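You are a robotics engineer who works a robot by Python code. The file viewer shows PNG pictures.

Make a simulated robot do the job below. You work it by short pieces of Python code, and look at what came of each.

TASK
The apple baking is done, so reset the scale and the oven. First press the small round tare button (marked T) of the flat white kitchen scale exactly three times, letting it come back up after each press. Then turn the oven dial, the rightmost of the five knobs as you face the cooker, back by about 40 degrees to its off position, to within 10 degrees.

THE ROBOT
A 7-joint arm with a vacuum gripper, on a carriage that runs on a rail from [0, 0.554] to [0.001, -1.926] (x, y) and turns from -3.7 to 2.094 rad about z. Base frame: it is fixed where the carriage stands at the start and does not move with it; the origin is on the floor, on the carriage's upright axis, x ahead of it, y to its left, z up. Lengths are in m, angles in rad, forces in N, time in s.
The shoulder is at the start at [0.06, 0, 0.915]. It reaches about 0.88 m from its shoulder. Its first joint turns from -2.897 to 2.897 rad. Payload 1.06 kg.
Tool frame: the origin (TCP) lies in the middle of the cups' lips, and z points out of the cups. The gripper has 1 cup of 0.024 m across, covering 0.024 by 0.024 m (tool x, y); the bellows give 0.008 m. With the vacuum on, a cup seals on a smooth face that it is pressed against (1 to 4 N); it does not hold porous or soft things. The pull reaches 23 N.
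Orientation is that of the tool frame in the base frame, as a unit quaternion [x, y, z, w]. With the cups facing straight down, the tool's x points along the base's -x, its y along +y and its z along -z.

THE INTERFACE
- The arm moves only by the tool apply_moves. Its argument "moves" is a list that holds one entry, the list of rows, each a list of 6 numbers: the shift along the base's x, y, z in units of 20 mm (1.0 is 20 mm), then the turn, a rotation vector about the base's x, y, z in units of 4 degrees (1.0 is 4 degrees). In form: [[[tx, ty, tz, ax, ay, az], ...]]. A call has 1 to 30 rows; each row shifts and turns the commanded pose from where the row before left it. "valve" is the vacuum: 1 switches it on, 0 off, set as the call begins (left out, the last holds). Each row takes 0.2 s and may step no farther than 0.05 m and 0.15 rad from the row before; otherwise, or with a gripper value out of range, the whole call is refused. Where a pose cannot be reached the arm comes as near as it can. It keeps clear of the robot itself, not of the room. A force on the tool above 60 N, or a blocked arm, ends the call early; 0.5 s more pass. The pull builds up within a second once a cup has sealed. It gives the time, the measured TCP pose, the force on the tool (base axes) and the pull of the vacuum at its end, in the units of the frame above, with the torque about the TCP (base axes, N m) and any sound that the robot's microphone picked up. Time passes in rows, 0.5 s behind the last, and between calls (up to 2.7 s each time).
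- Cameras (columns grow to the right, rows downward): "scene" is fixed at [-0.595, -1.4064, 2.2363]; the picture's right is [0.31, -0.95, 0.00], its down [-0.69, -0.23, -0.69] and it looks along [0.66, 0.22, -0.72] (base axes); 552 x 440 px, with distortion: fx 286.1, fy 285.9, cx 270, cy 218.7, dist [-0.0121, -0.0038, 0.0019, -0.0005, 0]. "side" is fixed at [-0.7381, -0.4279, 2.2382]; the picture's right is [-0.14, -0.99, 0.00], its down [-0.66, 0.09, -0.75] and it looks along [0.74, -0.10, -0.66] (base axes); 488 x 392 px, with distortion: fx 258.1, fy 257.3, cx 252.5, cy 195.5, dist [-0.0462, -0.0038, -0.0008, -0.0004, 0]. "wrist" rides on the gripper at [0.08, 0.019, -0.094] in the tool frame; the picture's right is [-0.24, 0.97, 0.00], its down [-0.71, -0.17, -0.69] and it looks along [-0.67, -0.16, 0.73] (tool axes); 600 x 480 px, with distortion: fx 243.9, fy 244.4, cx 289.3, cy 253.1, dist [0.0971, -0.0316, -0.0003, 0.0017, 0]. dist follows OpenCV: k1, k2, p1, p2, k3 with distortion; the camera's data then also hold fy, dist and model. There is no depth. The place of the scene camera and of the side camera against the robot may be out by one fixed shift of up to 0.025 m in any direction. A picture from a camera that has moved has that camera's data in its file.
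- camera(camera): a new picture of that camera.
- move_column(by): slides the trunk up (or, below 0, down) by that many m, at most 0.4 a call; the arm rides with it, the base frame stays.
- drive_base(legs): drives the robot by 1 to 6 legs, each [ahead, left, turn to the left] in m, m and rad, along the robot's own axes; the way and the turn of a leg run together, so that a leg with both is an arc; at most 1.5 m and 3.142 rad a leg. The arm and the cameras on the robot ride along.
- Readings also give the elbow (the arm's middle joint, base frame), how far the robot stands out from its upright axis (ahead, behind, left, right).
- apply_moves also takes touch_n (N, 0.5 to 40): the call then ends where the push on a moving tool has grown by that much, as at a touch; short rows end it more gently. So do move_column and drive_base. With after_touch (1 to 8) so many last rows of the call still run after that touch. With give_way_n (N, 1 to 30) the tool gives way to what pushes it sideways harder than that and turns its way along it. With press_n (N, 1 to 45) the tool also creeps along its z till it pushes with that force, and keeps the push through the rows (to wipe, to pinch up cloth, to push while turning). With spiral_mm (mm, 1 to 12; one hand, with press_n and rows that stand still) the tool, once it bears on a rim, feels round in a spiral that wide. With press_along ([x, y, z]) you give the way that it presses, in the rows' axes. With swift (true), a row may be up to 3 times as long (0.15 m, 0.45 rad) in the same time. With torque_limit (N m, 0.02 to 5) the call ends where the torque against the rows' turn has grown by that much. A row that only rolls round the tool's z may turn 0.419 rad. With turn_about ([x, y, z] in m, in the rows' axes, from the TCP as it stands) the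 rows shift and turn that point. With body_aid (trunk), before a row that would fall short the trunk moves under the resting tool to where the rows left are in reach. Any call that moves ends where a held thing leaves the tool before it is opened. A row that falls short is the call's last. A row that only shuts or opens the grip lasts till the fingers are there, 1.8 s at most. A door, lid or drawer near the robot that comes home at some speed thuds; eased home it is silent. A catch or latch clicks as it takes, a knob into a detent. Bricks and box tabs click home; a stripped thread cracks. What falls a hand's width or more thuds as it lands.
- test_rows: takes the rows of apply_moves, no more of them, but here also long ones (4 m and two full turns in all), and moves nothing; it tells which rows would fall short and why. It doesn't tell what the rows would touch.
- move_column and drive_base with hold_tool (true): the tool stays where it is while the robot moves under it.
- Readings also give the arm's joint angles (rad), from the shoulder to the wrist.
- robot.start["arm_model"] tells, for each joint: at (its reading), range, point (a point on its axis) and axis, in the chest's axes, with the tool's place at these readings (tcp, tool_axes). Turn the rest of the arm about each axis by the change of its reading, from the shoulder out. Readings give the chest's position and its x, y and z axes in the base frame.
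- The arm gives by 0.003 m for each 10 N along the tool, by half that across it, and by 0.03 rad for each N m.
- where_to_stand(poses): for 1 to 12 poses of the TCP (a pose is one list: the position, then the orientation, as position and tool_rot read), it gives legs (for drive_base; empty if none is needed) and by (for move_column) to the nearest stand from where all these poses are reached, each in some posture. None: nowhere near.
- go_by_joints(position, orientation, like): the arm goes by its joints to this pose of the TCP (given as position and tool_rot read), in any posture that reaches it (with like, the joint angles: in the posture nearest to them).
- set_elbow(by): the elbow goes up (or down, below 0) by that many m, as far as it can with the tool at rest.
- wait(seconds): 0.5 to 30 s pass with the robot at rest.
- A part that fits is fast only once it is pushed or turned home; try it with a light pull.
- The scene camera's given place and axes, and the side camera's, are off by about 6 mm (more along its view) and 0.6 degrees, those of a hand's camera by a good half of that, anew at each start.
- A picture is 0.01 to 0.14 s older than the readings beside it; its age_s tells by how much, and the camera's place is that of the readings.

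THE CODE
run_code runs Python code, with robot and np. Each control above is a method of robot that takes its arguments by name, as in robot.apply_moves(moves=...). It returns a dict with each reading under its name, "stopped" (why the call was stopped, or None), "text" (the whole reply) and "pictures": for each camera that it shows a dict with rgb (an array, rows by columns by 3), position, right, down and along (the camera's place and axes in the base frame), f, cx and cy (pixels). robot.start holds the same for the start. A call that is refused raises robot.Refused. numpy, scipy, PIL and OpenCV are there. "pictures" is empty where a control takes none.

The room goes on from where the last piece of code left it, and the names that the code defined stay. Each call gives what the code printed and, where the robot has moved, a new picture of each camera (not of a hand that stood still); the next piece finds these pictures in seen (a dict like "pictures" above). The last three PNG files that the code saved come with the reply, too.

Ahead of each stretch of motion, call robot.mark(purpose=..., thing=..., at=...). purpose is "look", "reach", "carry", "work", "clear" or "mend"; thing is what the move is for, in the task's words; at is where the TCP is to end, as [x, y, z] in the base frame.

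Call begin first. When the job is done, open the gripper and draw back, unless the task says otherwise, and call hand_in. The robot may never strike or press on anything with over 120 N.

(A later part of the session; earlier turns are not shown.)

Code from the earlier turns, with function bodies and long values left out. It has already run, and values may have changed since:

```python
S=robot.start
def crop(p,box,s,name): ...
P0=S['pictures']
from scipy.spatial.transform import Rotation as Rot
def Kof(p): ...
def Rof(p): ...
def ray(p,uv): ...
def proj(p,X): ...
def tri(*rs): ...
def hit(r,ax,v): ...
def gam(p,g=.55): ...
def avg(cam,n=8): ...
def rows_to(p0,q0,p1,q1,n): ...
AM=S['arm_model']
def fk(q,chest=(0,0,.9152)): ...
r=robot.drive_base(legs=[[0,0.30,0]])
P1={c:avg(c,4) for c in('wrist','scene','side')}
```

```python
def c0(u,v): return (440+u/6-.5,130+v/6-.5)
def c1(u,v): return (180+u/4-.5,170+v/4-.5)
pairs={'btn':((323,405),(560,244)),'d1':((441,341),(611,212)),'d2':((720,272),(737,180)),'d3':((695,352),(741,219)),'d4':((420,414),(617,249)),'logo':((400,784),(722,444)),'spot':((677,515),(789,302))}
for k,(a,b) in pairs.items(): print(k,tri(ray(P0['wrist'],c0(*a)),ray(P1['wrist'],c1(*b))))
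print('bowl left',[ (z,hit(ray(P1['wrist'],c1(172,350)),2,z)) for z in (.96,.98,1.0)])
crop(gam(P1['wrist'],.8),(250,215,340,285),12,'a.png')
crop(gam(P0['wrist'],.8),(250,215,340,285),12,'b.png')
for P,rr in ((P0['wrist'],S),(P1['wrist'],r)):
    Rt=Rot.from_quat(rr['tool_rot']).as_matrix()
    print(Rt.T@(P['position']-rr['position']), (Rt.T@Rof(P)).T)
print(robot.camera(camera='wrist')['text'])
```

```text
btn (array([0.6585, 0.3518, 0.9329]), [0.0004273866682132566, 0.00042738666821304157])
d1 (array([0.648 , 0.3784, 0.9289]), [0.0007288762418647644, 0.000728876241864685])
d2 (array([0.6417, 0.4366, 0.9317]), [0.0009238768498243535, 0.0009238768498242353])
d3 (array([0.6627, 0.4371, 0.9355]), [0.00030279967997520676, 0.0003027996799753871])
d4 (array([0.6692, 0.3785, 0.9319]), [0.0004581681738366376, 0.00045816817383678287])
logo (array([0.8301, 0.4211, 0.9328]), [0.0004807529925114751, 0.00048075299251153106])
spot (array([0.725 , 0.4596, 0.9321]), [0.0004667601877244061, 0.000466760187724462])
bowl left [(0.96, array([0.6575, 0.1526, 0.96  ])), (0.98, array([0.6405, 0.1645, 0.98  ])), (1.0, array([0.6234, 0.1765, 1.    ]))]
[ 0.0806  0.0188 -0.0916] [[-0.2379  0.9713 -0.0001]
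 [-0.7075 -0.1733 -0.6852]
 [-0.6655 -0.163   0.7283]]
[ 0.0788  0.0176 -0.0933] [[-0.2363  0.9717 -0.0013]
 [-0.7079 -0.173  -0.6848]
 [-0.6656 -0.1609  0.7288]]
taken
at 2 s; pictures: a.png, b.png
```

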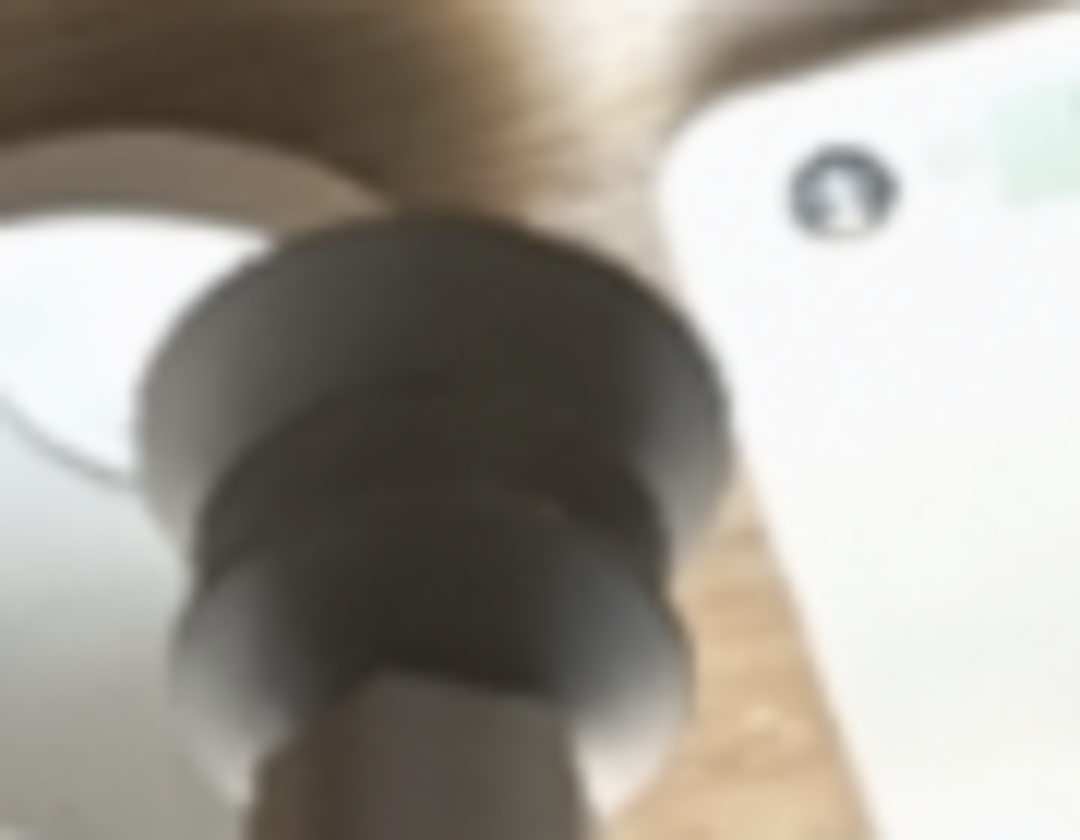

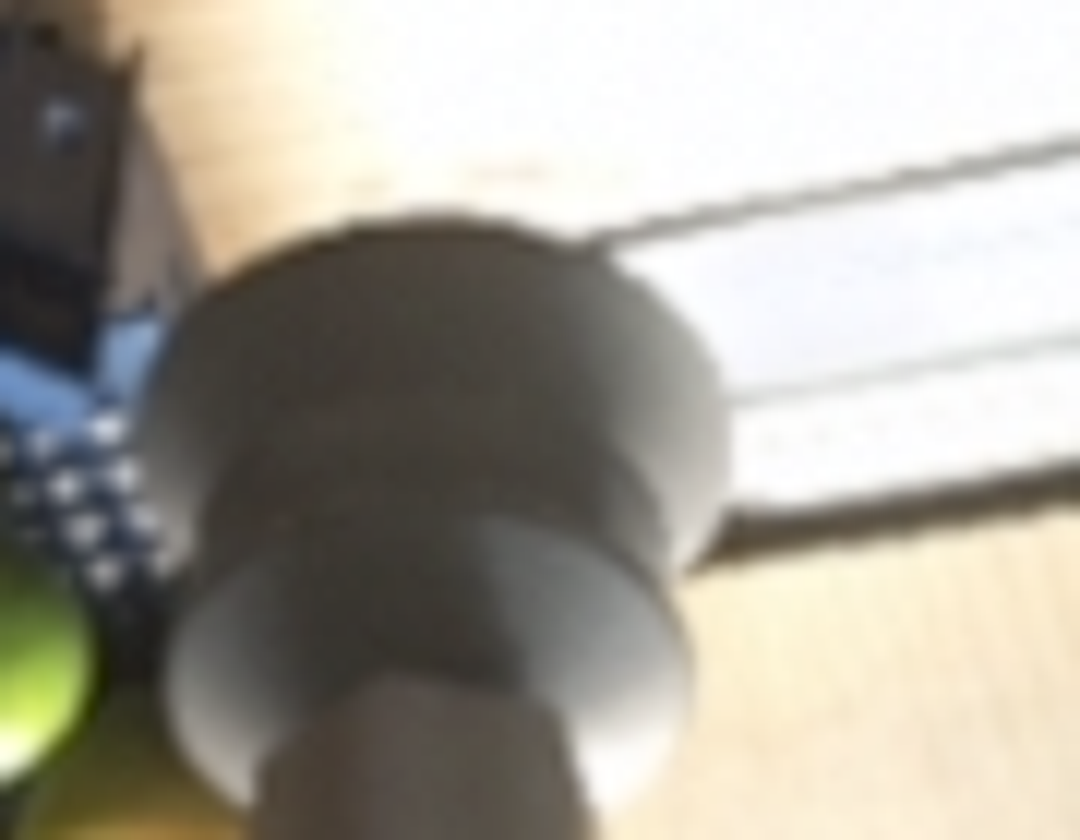

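```python
def ease(n):
    w=np.minimum(np.minimum(np.arange(n)+1,n-np.arange(n)),3).astype(float); return w/w.sum()
def srows(p0,q0,p1,q1,n):
    dp=(np.array(p1)-p0)/.02
    rv=(Rot.from_quat(q1)*Rot.from_quat(q0).inv()).as_rotvec()/np.radians(4)
    return [list(map(float,np.r_[dp,rv]*w)) for w in ease(n)]
QD=[0,1,0,0]
tgt=[.657,.354,.966]
rows=srows(r['position'],QD,tgt,QD,11)
t=robot.test_rows(moves=[rows]);print(t['text'])
if 'would fall short: row' not in t['text']:
    robot.mark(purpose="reach",thing="tare button of the kitchen scale",at=tgt)
    r=robot.apply_moves(moves=[rows],valve=0);print(r['text'])
    P2={c:avg(c,4) for c in('wrist',)}
    crop(P2['wrist'],(230,170,350,280),9,'a.png')
```

```text
every row is in reach
clock: 5.0
position: [0.6561, 0.3517, 0.9655]
tool_rot: [0.001, 1.0, 0.0, 0.0]
wrist_force: [-0.2, 0.7, 0.2]
ft_torque: [0.01, 0.0, 0.02]
pull: 0.0
joint angles: [-0.093, 0.742, 0.012, 0.848, -0.009, 1.55, 0.101]
elbow: [0.3097, 0.3156, 1.1338]
joints allow a turn about the tool's z of: [3.142, -3.316]
trunk travel left (down, up): [-0.322, 0.268]
robot x, y, heading: [0.0003, 0.2952, -0.004]
stands out: [0.698, 0.223, 0.469, 2.431]
chest position: [-0.0012, 0.2945, 0.9143]
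chest axes: [[1.0, -0.0032, 0.0001], [0.0032, 1.0, 0.0], [-0.0001, 0.0, 1.0]]
at 5 s; pictures: scene, wrist, side, a.png
```

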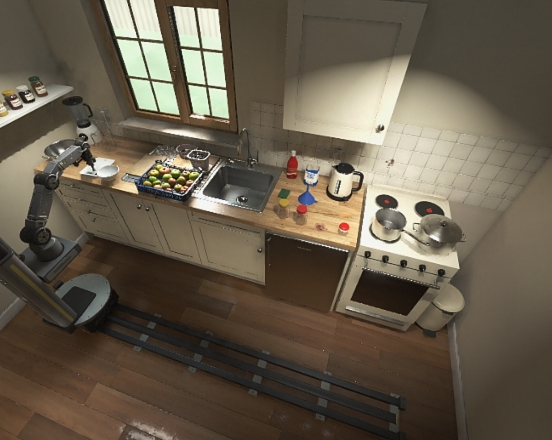

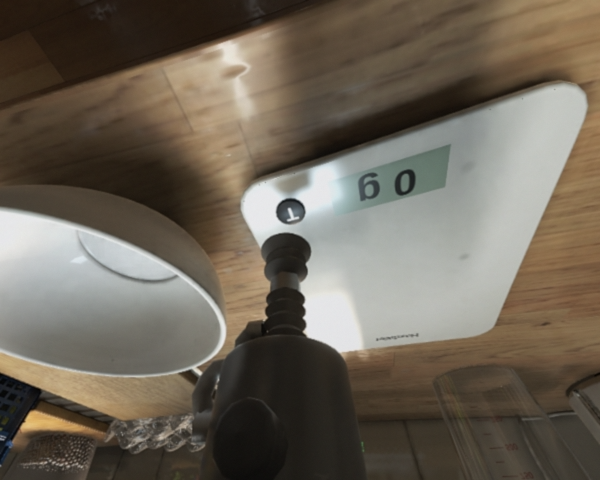

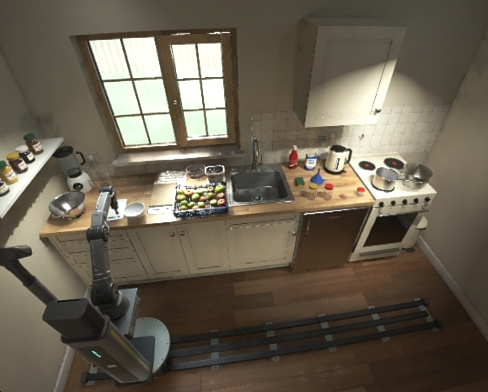

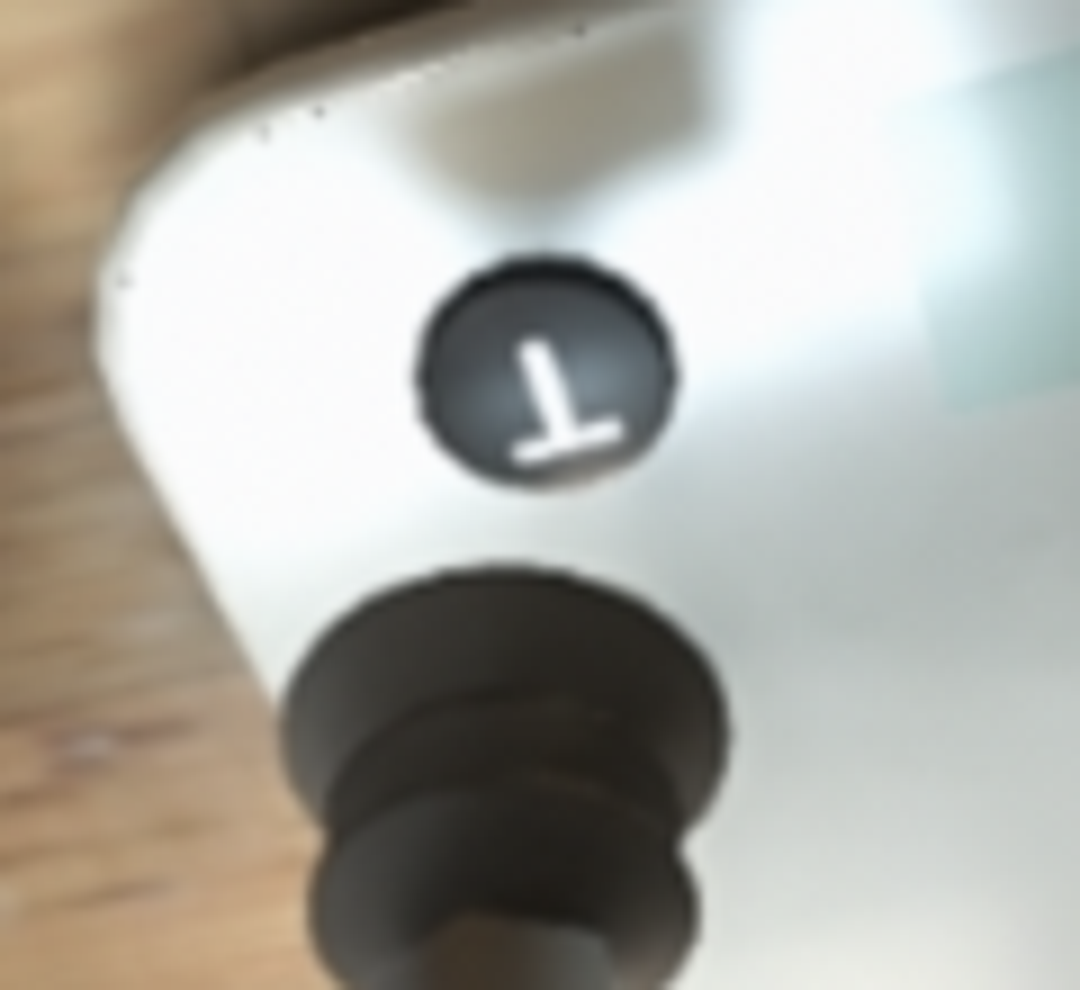

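```python
from scipy.optimize import least_squares
def c2(u,v): return (230+u/9-.5,170+v/9-.5)
crop(P2['wrist'],(320,130,500,350),5,'a.png')
obs={'btn':[c0(323,405),c1(560,244),c2(547,372)],
 'd2':[c0(720,272),c1(737,180),(450.3,144.3)],'d3':[c0(695,352),c1(741,219),(444.8,186)],'d4':[c0(420,414),c1(617,249),c2(955,413)],
 'logo':[c0(400,784),c1(722,444),(397,336.5)],'spot':[c0(677,515),c1(789,302),(464,256)]}
views=[P0['wrist'],P1['wrist'],P2['wrist']]
Ct=np.array([.0798,.0190,-.0937]); Rct=np.array([[-0.237,0.9715,0],[-0.7077,-0.1727,-0.6851],[-0.6656,-0.1624,0.7285]]).T
u_,_,v_=np.linalg.svd(Rct);Rct=u_@v_
camT=dict(P2['wrist']);camT.update(position=Ct,right=Rct[:,0],down=Rct[:,1],along=Rct[:,2])
def corr(p,x,dp=np.zeros(6)):
    R=Rof(p); q=dict(p); q['position']=np.array(p['position'])+R@x[:3]+dp[:3]
    R=Rot.from_rotvec(dp[3:]).as_matrix()@R@Rot.from_rotvec(x[3:6]).as_matrix(); q.update(right=R[:,0],down=R[:,1],along=R[:,2]); return q
lip=[c2(*a) for a in [(281,735),(300,665),(350,608),(420,574),(505,562),(600,580),(670,622),(715,675),(732,738),(715,795),(298,792)]]
# outline of the cylindrical body (left and right edges)
body=[((160+(205)/4-.5,210+840/4-.5),-1),((160+168/4-.5,210+1040/4-.5),-1),((160+785/4-.5,210+840/4-.5),1),((160+818/4-.5,210+1040/4-.5),1)]
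keys=list(obs)
X0=np.array([tri(*[ray(v,o) for v,o in zip(views,obs[k])])[0] for k in keys])
def res(z):
    x=z[:6];dps=z[6:24].reshape(3,6);rad=z[24];rb=z[25];X=z[26:].reshape(-1,3);out=[x[:3]/.003,x[3:]/.005,(dps[:,:3]/.0008).ravel(),(dps[:,3:]/.001).ravel(),[(rad-.012)/.0003]]
    for i,v in enumerate(views):
        out.append(((proj(corr(v,x,dps[i]),X)-np.array([obs[k][i] for k in keys]))/.5).ravel())
    c=corr(camT,x)
    out.append([(np.linalg.norm(hit(ray(c,l),2,0)[:2])-rad)/.0003 for l in lip])
    for uv,s in body:
        o,d=ray(c,uv);n=np.cross(d,[0,0,1]);n/=np.linalg.norm(n);out.append([(abs(n@o)-rb)/.0004])
    return np.concatenate(out)
sol=least_squares(res,np.r_[np.zeros(24),.012,.022,X0.ravel()],x_scale=.001,diff_step=None)
XC=sol.x[:6];print(XC,sol.x[24:26],sol.cost);print(sol.x[6:24].reshape(3,6))
for k,a,b in zip(keys,X0,sol.x[26:].reshape(-1,3)):print(k,a,b)
pc=corr(P2['wrist'],XC,sol.x[18:24]);cT=corr(camT,XC)
B=sol.x[26:29]
print('button in tool frame',cT['position']+Rof(cT)@(Rof(pc).T@(B-pc['position'])))
print('diam',(680-415)/9/243.9*((B-pc['position'])@pc['along']))
print('tcp from cam',P2['wrist']['position']-Rof(P2['wrist'])@Rct.T@Ct)
```

```text
[ 0.0021 -0.0033  0.0034  0.0039  0.0014  0.0011] [0.0123 0.0195] 4.684352078909013
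[[ 0.0001  0.      0.0001  0.0001 -0.0001  0.    ]
 [-0.0002  0.0001 -0.0002  0.      0.0002  0.0001]
 [ 0.0001 -0.0001  0.0001 -0.      0.     -0.0001]]
btn [0.6587 0.3523 0.9319] [0.6578 0.3553 0.9269]
d2 [0.6407 0.4364 0.9324] [0.6405 0.4397 0.9267]
d3 [0.6619 0.437  0.9356] [0.6609 0.4394 0.9307]
d4 [0.6692 0.379  0.9312] [0.6682 0.3818 0.9264]
logo [0.8308 0.4217 0.932 ] [0.8288 0.4241 0.9273]
spot [0.7248 0.4602 0.9317] [0.7241 0.4633 0.9265]
button in tool frame [-0.0016  0.0021  0.0379]
diam 0.01804931140782429
tcp from cam [0.656  0.3533 0.9648]
at 5 s; pictures: a.png
```

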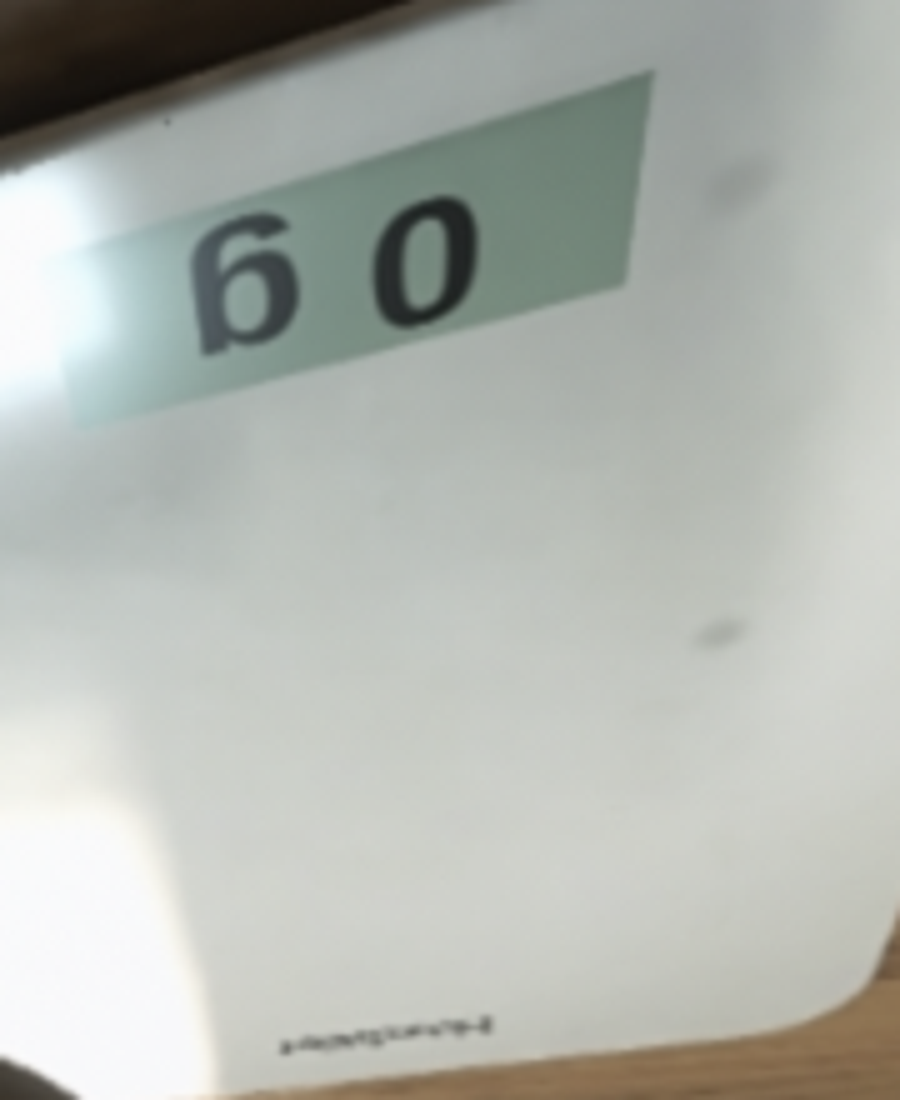

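```python
def R3(d,a=(0,0,0)): return [float(x)/.02 for x in d]+[float(x)/4 for x in a]
robot.mark(purpose="work",thing="tare button of the kitchen scale (press 1)",at=[.662,.354,.922])
rows=[R3((.002,.0004,-.005))]*3+[R3((0,0,-.005))]*2+[R3((0,0,-.004)),R3((0,0,-.003)),R3((0,0,-.002)),R3((0,0,-.001))]+[R3((0,0,0))]*2
r=robot.apply_moves(moves=[rows],valve=0,touch_n=5);print(r['text'])
W1=avg('wrist',4);crop(W1,(245,205,330,285),12,'a.png')
def tcpcam(p): return p['position']-Rof(p)@Rct.T@Ct
print(tcpcam(W1))
```

```text
clock: 7.4
position: [0.6628, 0.3524, 0.9305]
tool_rot: [0.001, 1.0, 0.0, 0.0]
wrist_force: [0.8, 1.5, 0.3]
mean force: [0.35, -0.26, 0.0]
ft_torque: [0.05, 0.0, -0.02]
pull: 0.0
joint angles: [-0.094, 0.764, 0.012, 0.911, -0.009, 1.466, 0.103]
elbow: [0.3151, 0.3204, 1.1276]
joints allow a turn about the tool's z of: [3.142, -3.316]
trunk travel left (down, up): [-0.322, 0.268]
robot x, y, heading: [0.0003, 0.2952, -0.004]
stands out: [0.704, 0.223, 0.469, 2.431]
chest position: [-0.0011, 0.2945, 0.9143]
chest axes: [[1.0, -0.0032, 0.0], [0.0032, 1.0, 0.0], [0.0, 0.0, 1.0]]
[0.6629 0.3547 0.9292]
at 7 s; pictures: scene, wrist, side, a.png
```

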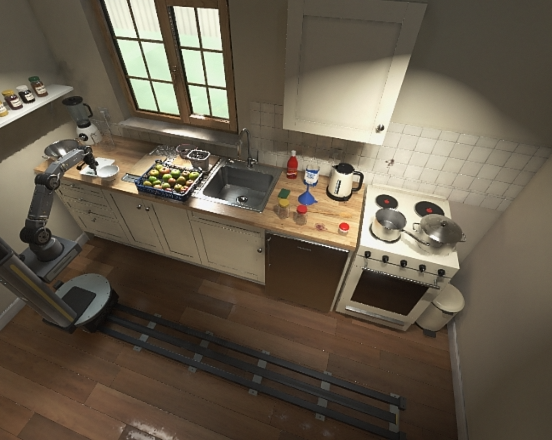

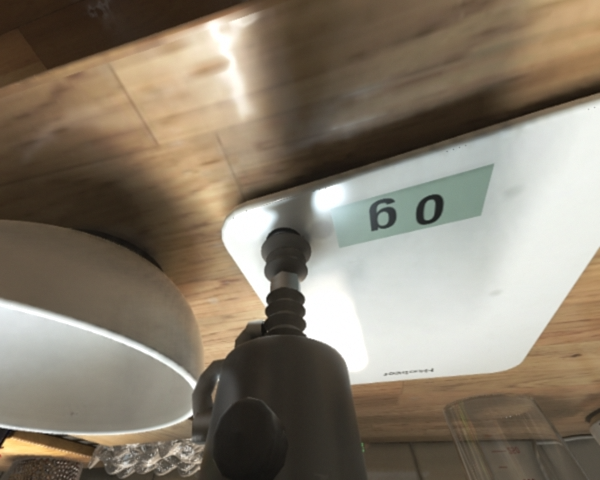

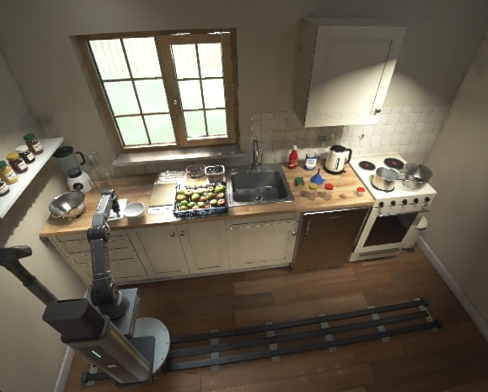

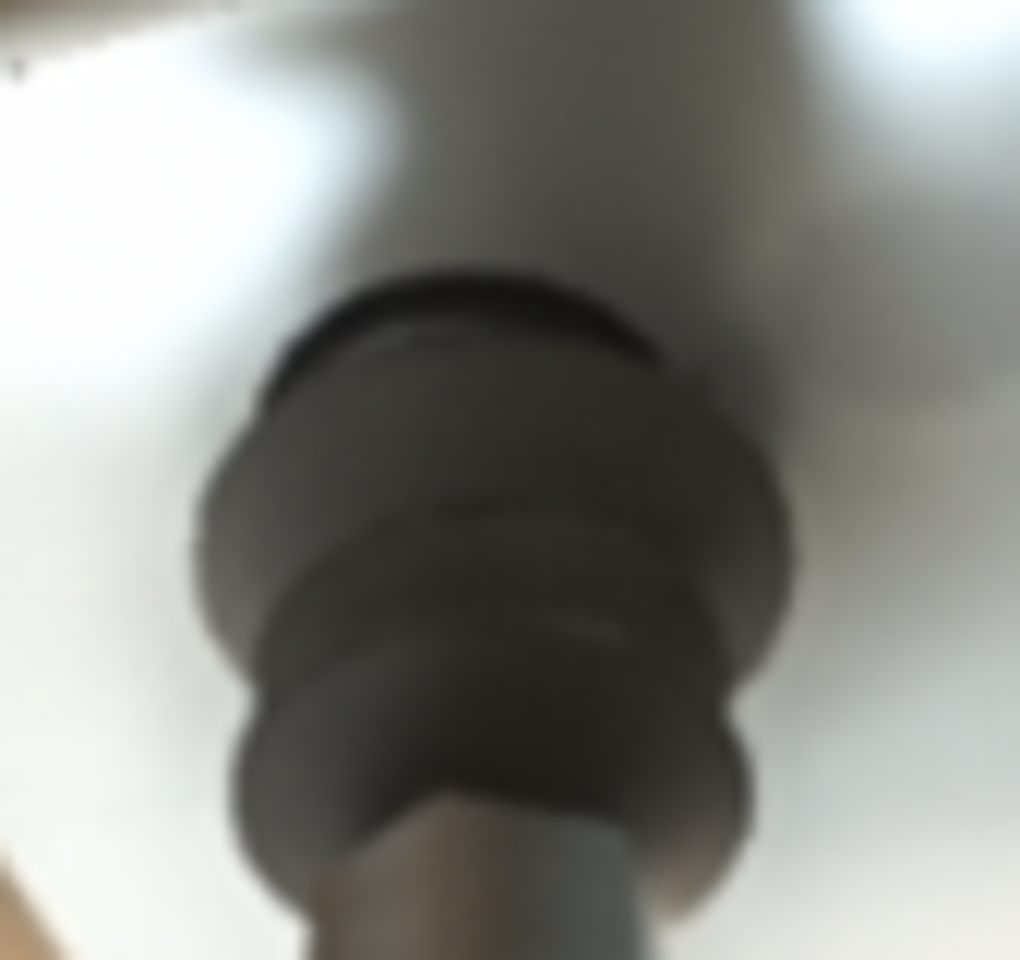

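```python
rows=[R3((0,0,-.00125))]*4+[R3((0,0,0))]*2
r=robot.apply_moves(moves=[rows],touch_n=7);print(r['text'])
W2=avg('wrist',4);crop(W2,(245,205,330,285),12,'a.png');print(tcpcam(W2))
```

```text
clock: 8.8
position: [0.6628, 0.3542, 0.9266]
tool_rot: [0.001, 1.0, 0.0, 0.0]
wrist_force: [1.2, -0.6, 1.6]
mean force: [1.39, 0.19, 1.93]
ft_torque: [0.0, 0.05, 0.0]
pull: 0.1
joint angles: [-0.094, 0.766, 0.012, 0.92, -0.009, 1.456, 0.103]
elbow: [0.3151, 0.3204, 1.1276]
joints allow a turn about the tool's z of: [3.142, -3.316]
trunk travel left (down, up): [-0.322, 0.268]
robot x, y, heading: [0.0003, 0.2952, -0.004]
stands out: [0.705, 0.223, 0.469, 2.431]
chest position: [-0.0012, 0.2945, 0.9143]
chest axes: [[1.0, -0.0032, 0.0], [0.0032, 1.0, 0.0], [0.0, 0.0, 1.0]]
heard: click
[0.6637 0.3553 0.9269]
at 9 s; pictures: scene, wrist, side, a.png
```

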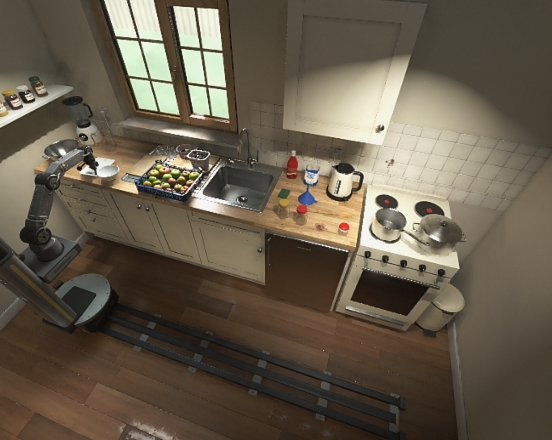

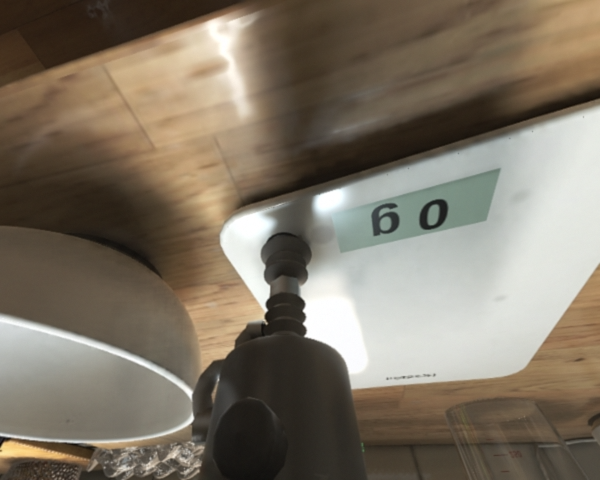

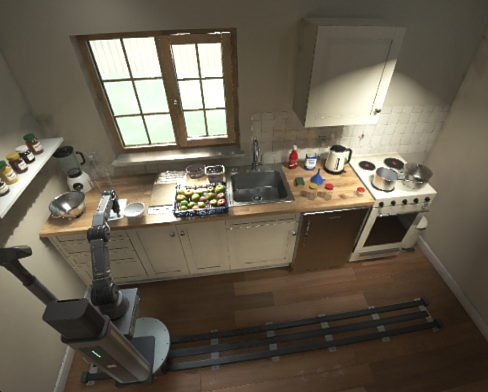

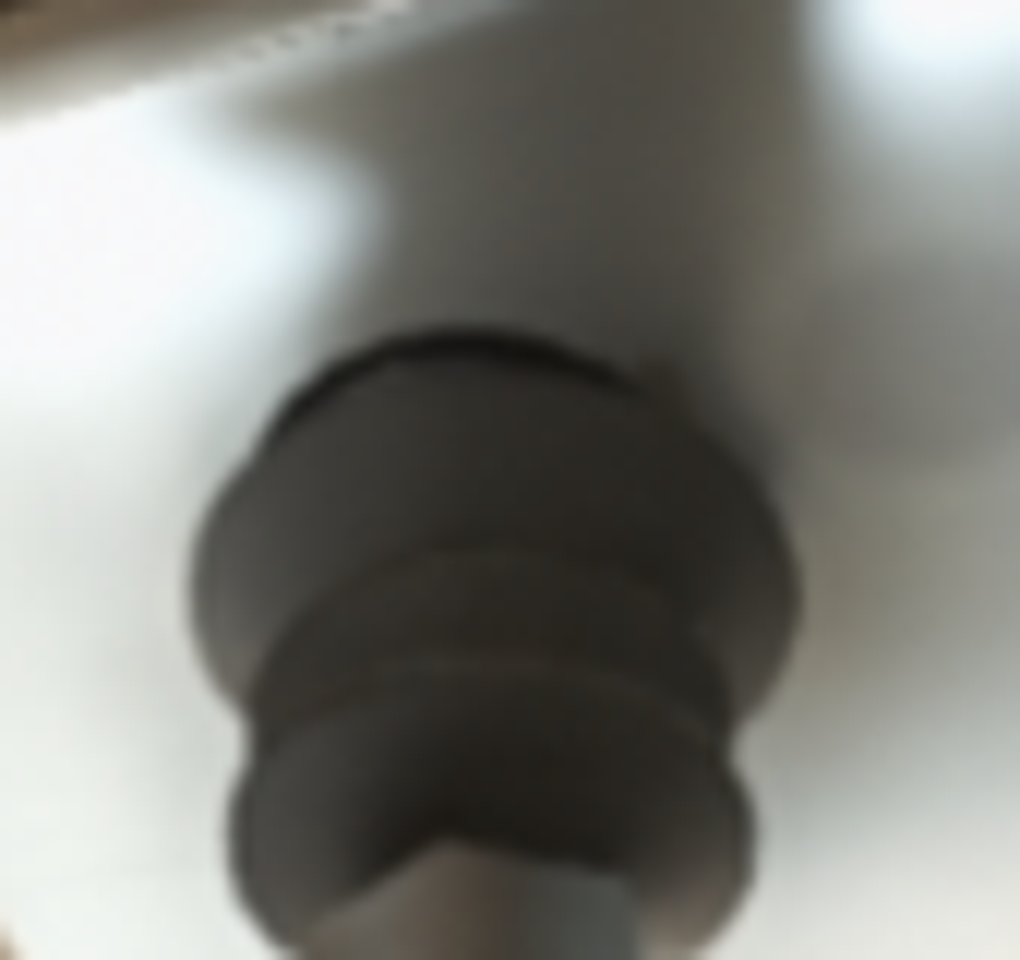

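```python
rows=[R3((0,0,-.0015)),R3((0,0,0)),R3((0,0,.004)),R3((0,0,.005)),R3((0,0,.004))]
r=robot.apply_moves(moves=[rows]);print(r['text'])
W3=avg('wrist',4);crop(W3,(245,205,330,285),12,'a.png');print(tcpcam(W3))
```

```text
clock: 10.1
position: [0.6624, 0.3535, 0.9375]
tool_rot: [0.001, 1.0, 0.0, 0.0]
wrist_force: [-0.8, -0.7, 0.4]
ft_torque: [0.01, -0.02, 0.0]
pull: 0.0
joint angles: [-0.096, 0.764, 0.012, 0.892, -0.009, 1.485, 0.105]
elbow: [0.3151, 0.3204, 1.1276]
joints allow a turn about the tool's z of: [3.142, -3.316]
trunk travel left (down, up): [-0.322, 0.268]
robot x, y, heading: [0.0003, 0.2952, -0.004]
stands out: [0.704, 0.223, 0.47, 2.431]
chest position: [-0.0012, 0.2945, 0.9142]
chest axes: [[1.0, -0.0032, 0.0], [0.0032, 1.0, 0.0], [0.0, 0.0, 1.0]]
[0.6619 0.3559 0.9371]
at 10 s; pictures: scene, wrist, side, a.png
```

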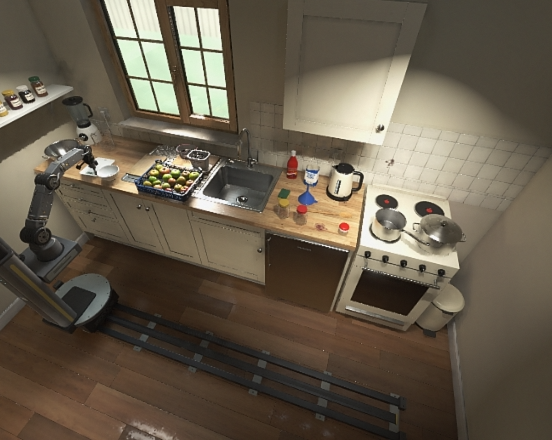

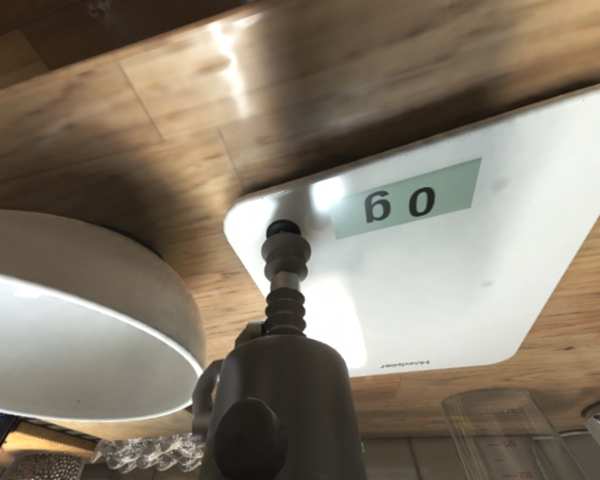

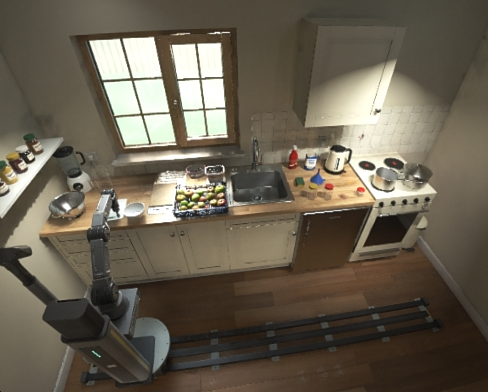

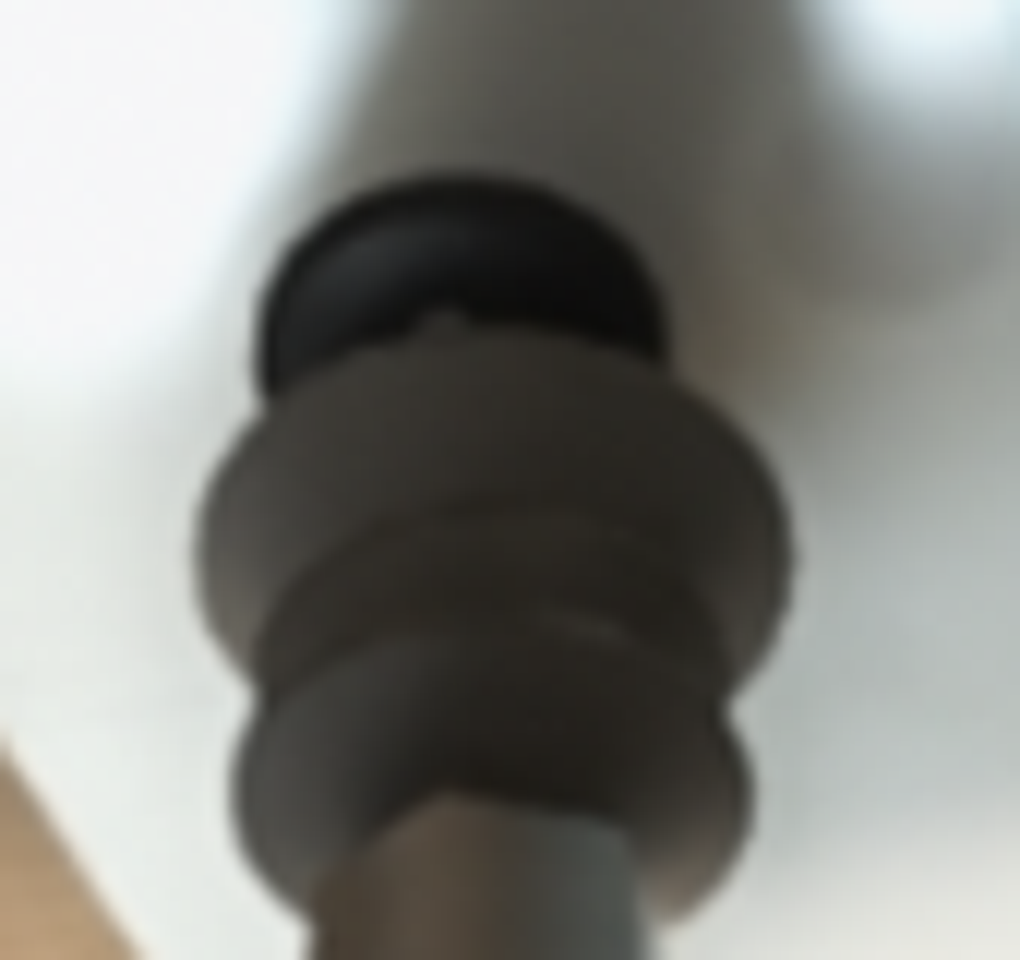

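```python
robot.mark(purpose="work",thing="tare button of the kitchen scale (press 2)",at=[.662,.354,.9375])
stroke=[R3((0,0,-.005)),R3((0,0,-.004)),R3((0,0,-.0025)),R3((0,0,-.0015)),R3((0,0,0)),R3((0,0,.004)),R3((0,0,.005)),R3((0,0,.004))]
r=robot.apply_moves(moves=[stroke]);print(r['text'])
W3=avg('wrist',4);crop(W3,(245,205,330,285),12,'a.png');print(tcpcam(W3))
```

```text
clock: 12.1
position: [0.6619, 0.3547, 0.9389]
tool_rot: [0.001, 1.0, 0.0, 0.0]
wrist_force: [0.9, 0.9, 0.3]
ft_torque: [-0.02, 0.01, 0.0]
pull: 0.1
joint angles: [-0.094, 0.763, 0.012, 0.895, -0.009, 1.484, 0.105]
elbow: [0.3146, 0.3221, 1.1293]
joints allow a turn about the tool's z of: [3.142, -3.316]
trunk travel left (down, up): [-0.322, 0.268]
robot x, y, heading: [0.0003, 0.2952, -0.004]
stands out: [0.704, 0.223, 0.469, 2.431]
chest position: [-0.0012, 0.2945, 0.9142]
chest axes: [[1.0, -0.0032, 0.0001], [0.0032, 1.0, 0.0], [-0.0001, 0.0, 1.0]]
heard: click
[0.6614 0.3556 0.9371]
at 12 s; pictures: scene, wrist, side, a.png
```

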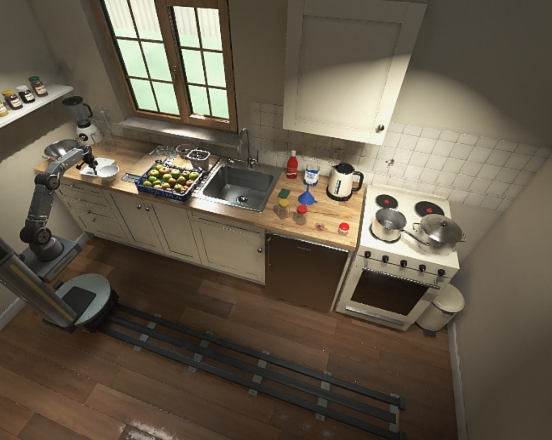

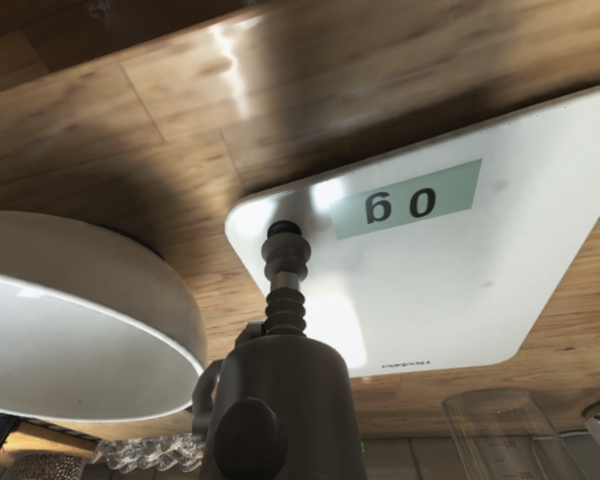

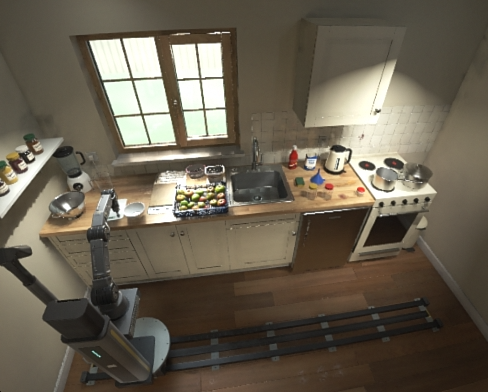

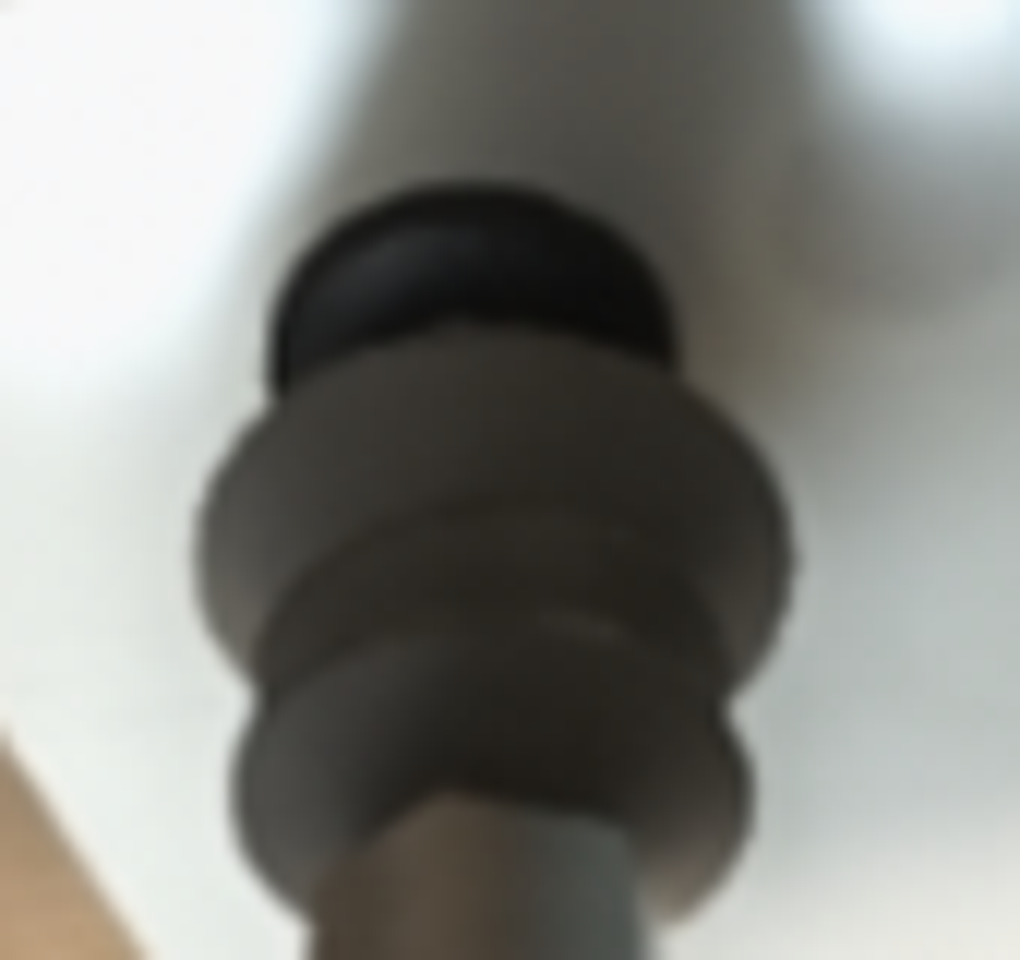

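```python
robot.mark(purpose="work",thing="tare button of the kitchen scale (press 3)",at=[.662,.354,.9375])
r=robot.apply_moves(moves=[stroke]);print(r['text'])
W3=avg('wrist',4);crop(W3,(245,205,330,285),12,'a.png');print(tcpcam(W3))
SC=avg('scene',12);SD=avg('side',12)
crop(gam(SC,.6),(405,245,465,300),16,'b.png')
crop(gam(SD,.6),(395,180,445,225),18,'c.png')
```

```text
clock: 14.0
position: [0.6623, 0.3547, 0.9393]
tool_rot: [0.001, 1.0, 0.0, 0.0]
wrist_force: [0.0, 0.4, 0.2]
ft_torque: [-0.02, 0.01, -0.02]
pull: 0.0
joint angles: [-0.094, 0.764, 0.012, 0.892, -0.009, 1.487, 0.105]
elbow: [0.312, 0.3196, 1.1296]
joints allow a turn about the tool's z of: [3.142, -3.316]
trunk travel left (down, up): [-0.322, 0.268]
robot x, y, heading: [0.0003, 0.2952, -0.004]
stands out: [0.704, 0.223, 0.469, 2.431]
chest position: [-0.0012, 0.2945, 0.9143]
chest axes: [[1.0, -0.0032, 0.0001], [0.0032, 1.0, 0.0], [-0.0001, 0.0, 1.0]]
heard: click
[0.6617 0.3556 0.9376]
at 14 s; pictures: scene, wrist, side, a.png, b.png, c.png
```

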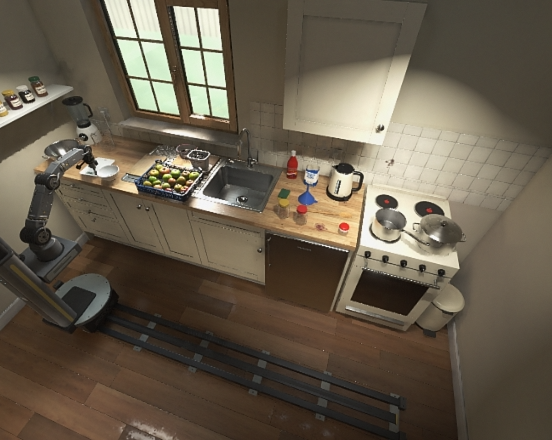

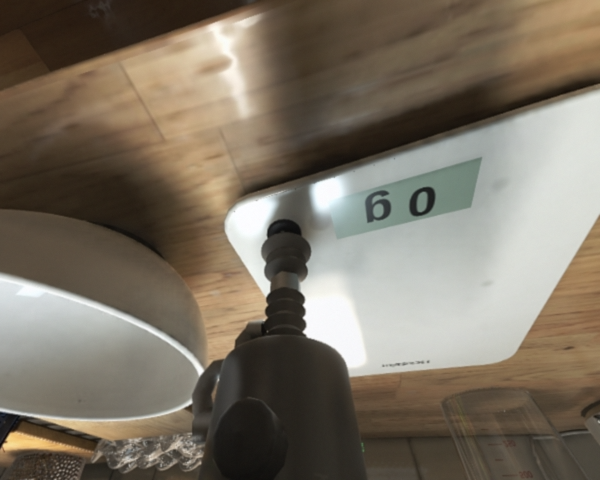

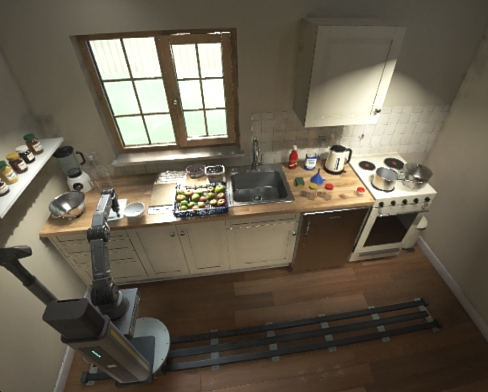

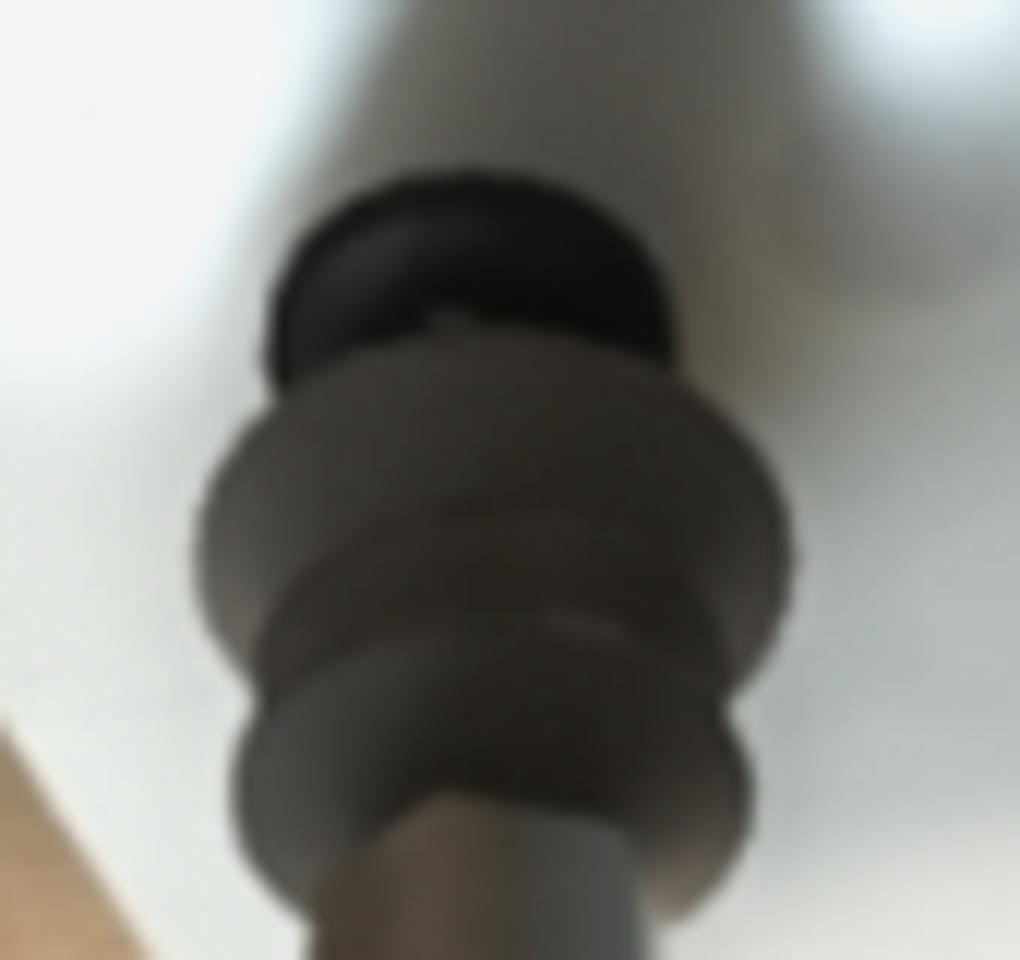

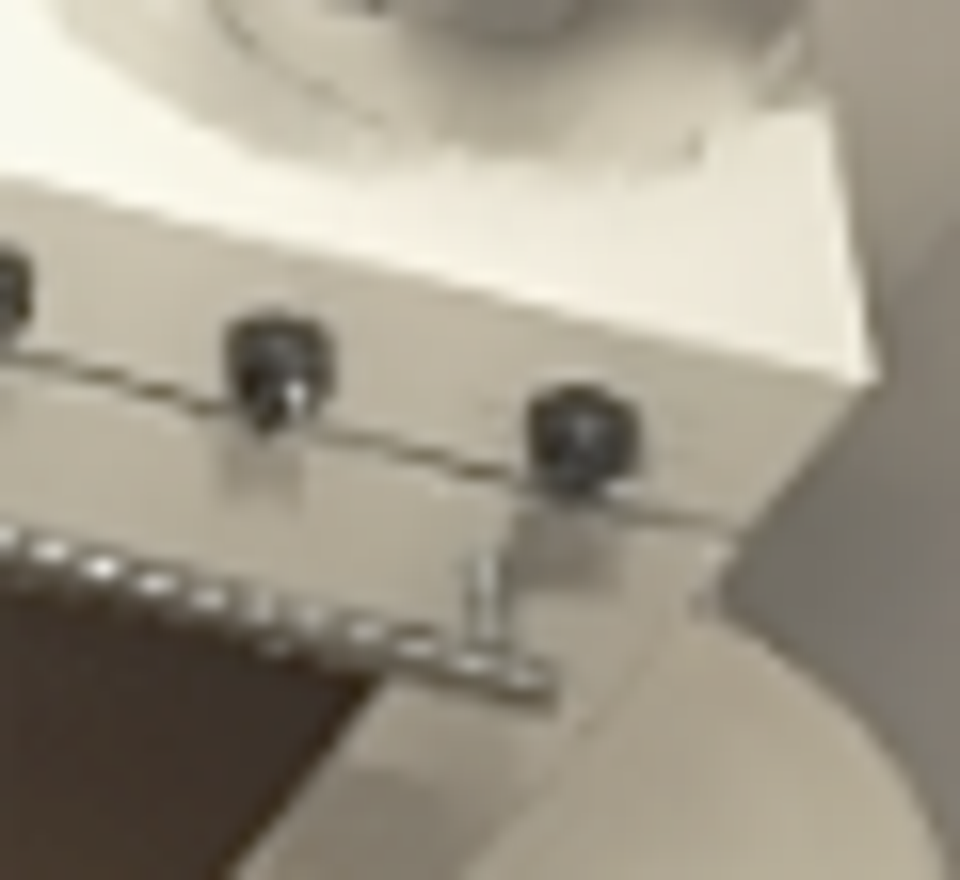

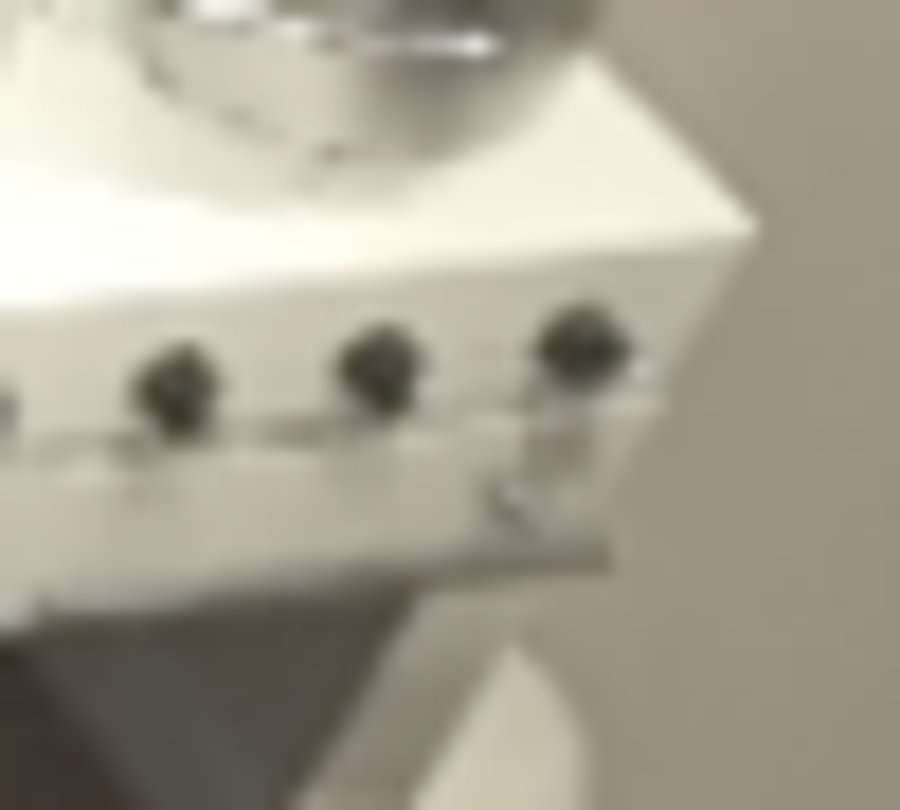

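```python
print('oven handle end',tri(ray(SC,(404.5+555/16,244.5+695/16)),ray(SD,(394.5+610/18,179.5+555/18))))
print('cooker corner',tri(ray(SC,(404.5+878/16,244.5+380/16)),ray(SD,(394.5+760/18,179.5+232/18))))
print('counter right corner',tri(ray(SC,(329.5+155/6,169.5+462/6)),ray(SD,(339.5+280/8,139.5+487/8))))
print('dishw handle',tri(ray(SC,(329.5+110/6,169.5+488/6)),ray(SD,(339.5+235/8,139.5+540/8))))
print('pan handle',tri(ray(SC,(329.5+592/6,169.5+445/6)),ray(SD,(339.5+658/8,139.5+338/8))))
print('counter edge (wrist)',[hit(ray(corr(P1['wrist'],XC),c1(*a)),2,.91) for a in [(0,195),(440,105),(860,5)]])
print('wall right',hit(ray(SC,(457,400)),2,0),hit(ray(SD,(460,310)),2,0))
from scipy.interpolate import PchipInterpolator
wp=np.array([[.662,.355,.938,0],[.645,.355,.985,5],[.58,.345,1.02,28],[.51,.295,1.0,58],[.465,.21,.925,80],[.45,.115,.84,90]])
s=np.r_[0,np.cumsum(np.maximum(np.linalg.norm(np.diff(wp[:,:3],axis=0),axis=1)/.04,np.diff(wp[:,3])/7.))]
f=PchipInterpolator(s/s[-1],wp);n=19
pts=f(np.r_[0,np.cumsum(ease(n))].clip(0,1));d=np.diff(pts,axis=0)
rowsOut=[R3(x[:3],(0,-x[3],0)) for x in d]
print(np.linalg.norm(d[:,:3],axis=1).max(),d[:,3].max())
print((Rot.from_euler('y',-90,degrees=True)*Rot.from_quat(QD)).as_matrix())
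print(robot.test_rows(moves=[rowsOut])['text'])
QH=list((Rot.from_euler('y',-90,degrees=True)*Rot.from_quat(QD)).as_quat())
print(robot.test_rows(moves=[rowsOut+[R3((.09,-.09,0)),R3((.06,0,0))]])['text'])
print(robot.where_to_stand(poses=[[.52,-2.05,.84]+QH,[.59,-2.05,.84]+QH])['text'])
```

```text
oven handle end (array([ 0.5188, -2.0681,  0.7731]), [0.0006411889407029591, 0.0006411889407025534])
cooker corner (array([ 0.584 , -2.1245,  0.9071]), [7.542080570092116e-05, 7.542080570071499e-05])
counter right corner (array([ 0.5552, -1.5542,  0.9144]), [0.00384881703723077, 0.003848817037231244])
dishw handle (array([ 0.55  , -1.5215,  0.859 ]), [0.00034005915155514455, 0.00034005915155516493])
pan handle (array([ 0.5699, -1.905 ,  1.0534]), [0.0009569504546641767, 0.0009569504546642843])
counter edge (wrist) [array([0.5772, 0.0937, 0.91  ]), array([0.5793, 0.3133, 0.91  ]), array([0.5781, 0.4943, 0.91  ])]
wall right [ 0.2226 -2.4737  0.    ] [-0.0348 -2.4124  0.    ]
0.038999016280175956 6.883488464312748
[[-0.  0.  1.]
 [ 0.  1.  0.]
 [-1.  0. -0.]]
would fall short: row 13, 14, 15, 16, 17, 18 (row 13: joint 4 at its end (1 is at the shoulder); short by 0.007 m and 0.017 rad; another posture of the arm reaches the last pose; with body_aid the robot looks for a place from which the rows are in reach)
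would fall short: row 13, 14, 15, 16, 17, 18, 19, 20 (row 13: joint 4 at its end (1 is at the shoulder); short by 0.007 m and 0.017 rad; another posture of the arm reaches the last pose; with body_aid the robot looks for a place from which the rows are in reach)
legs: None
by: None
at 14 s; pictures: scene, wrist, side
```

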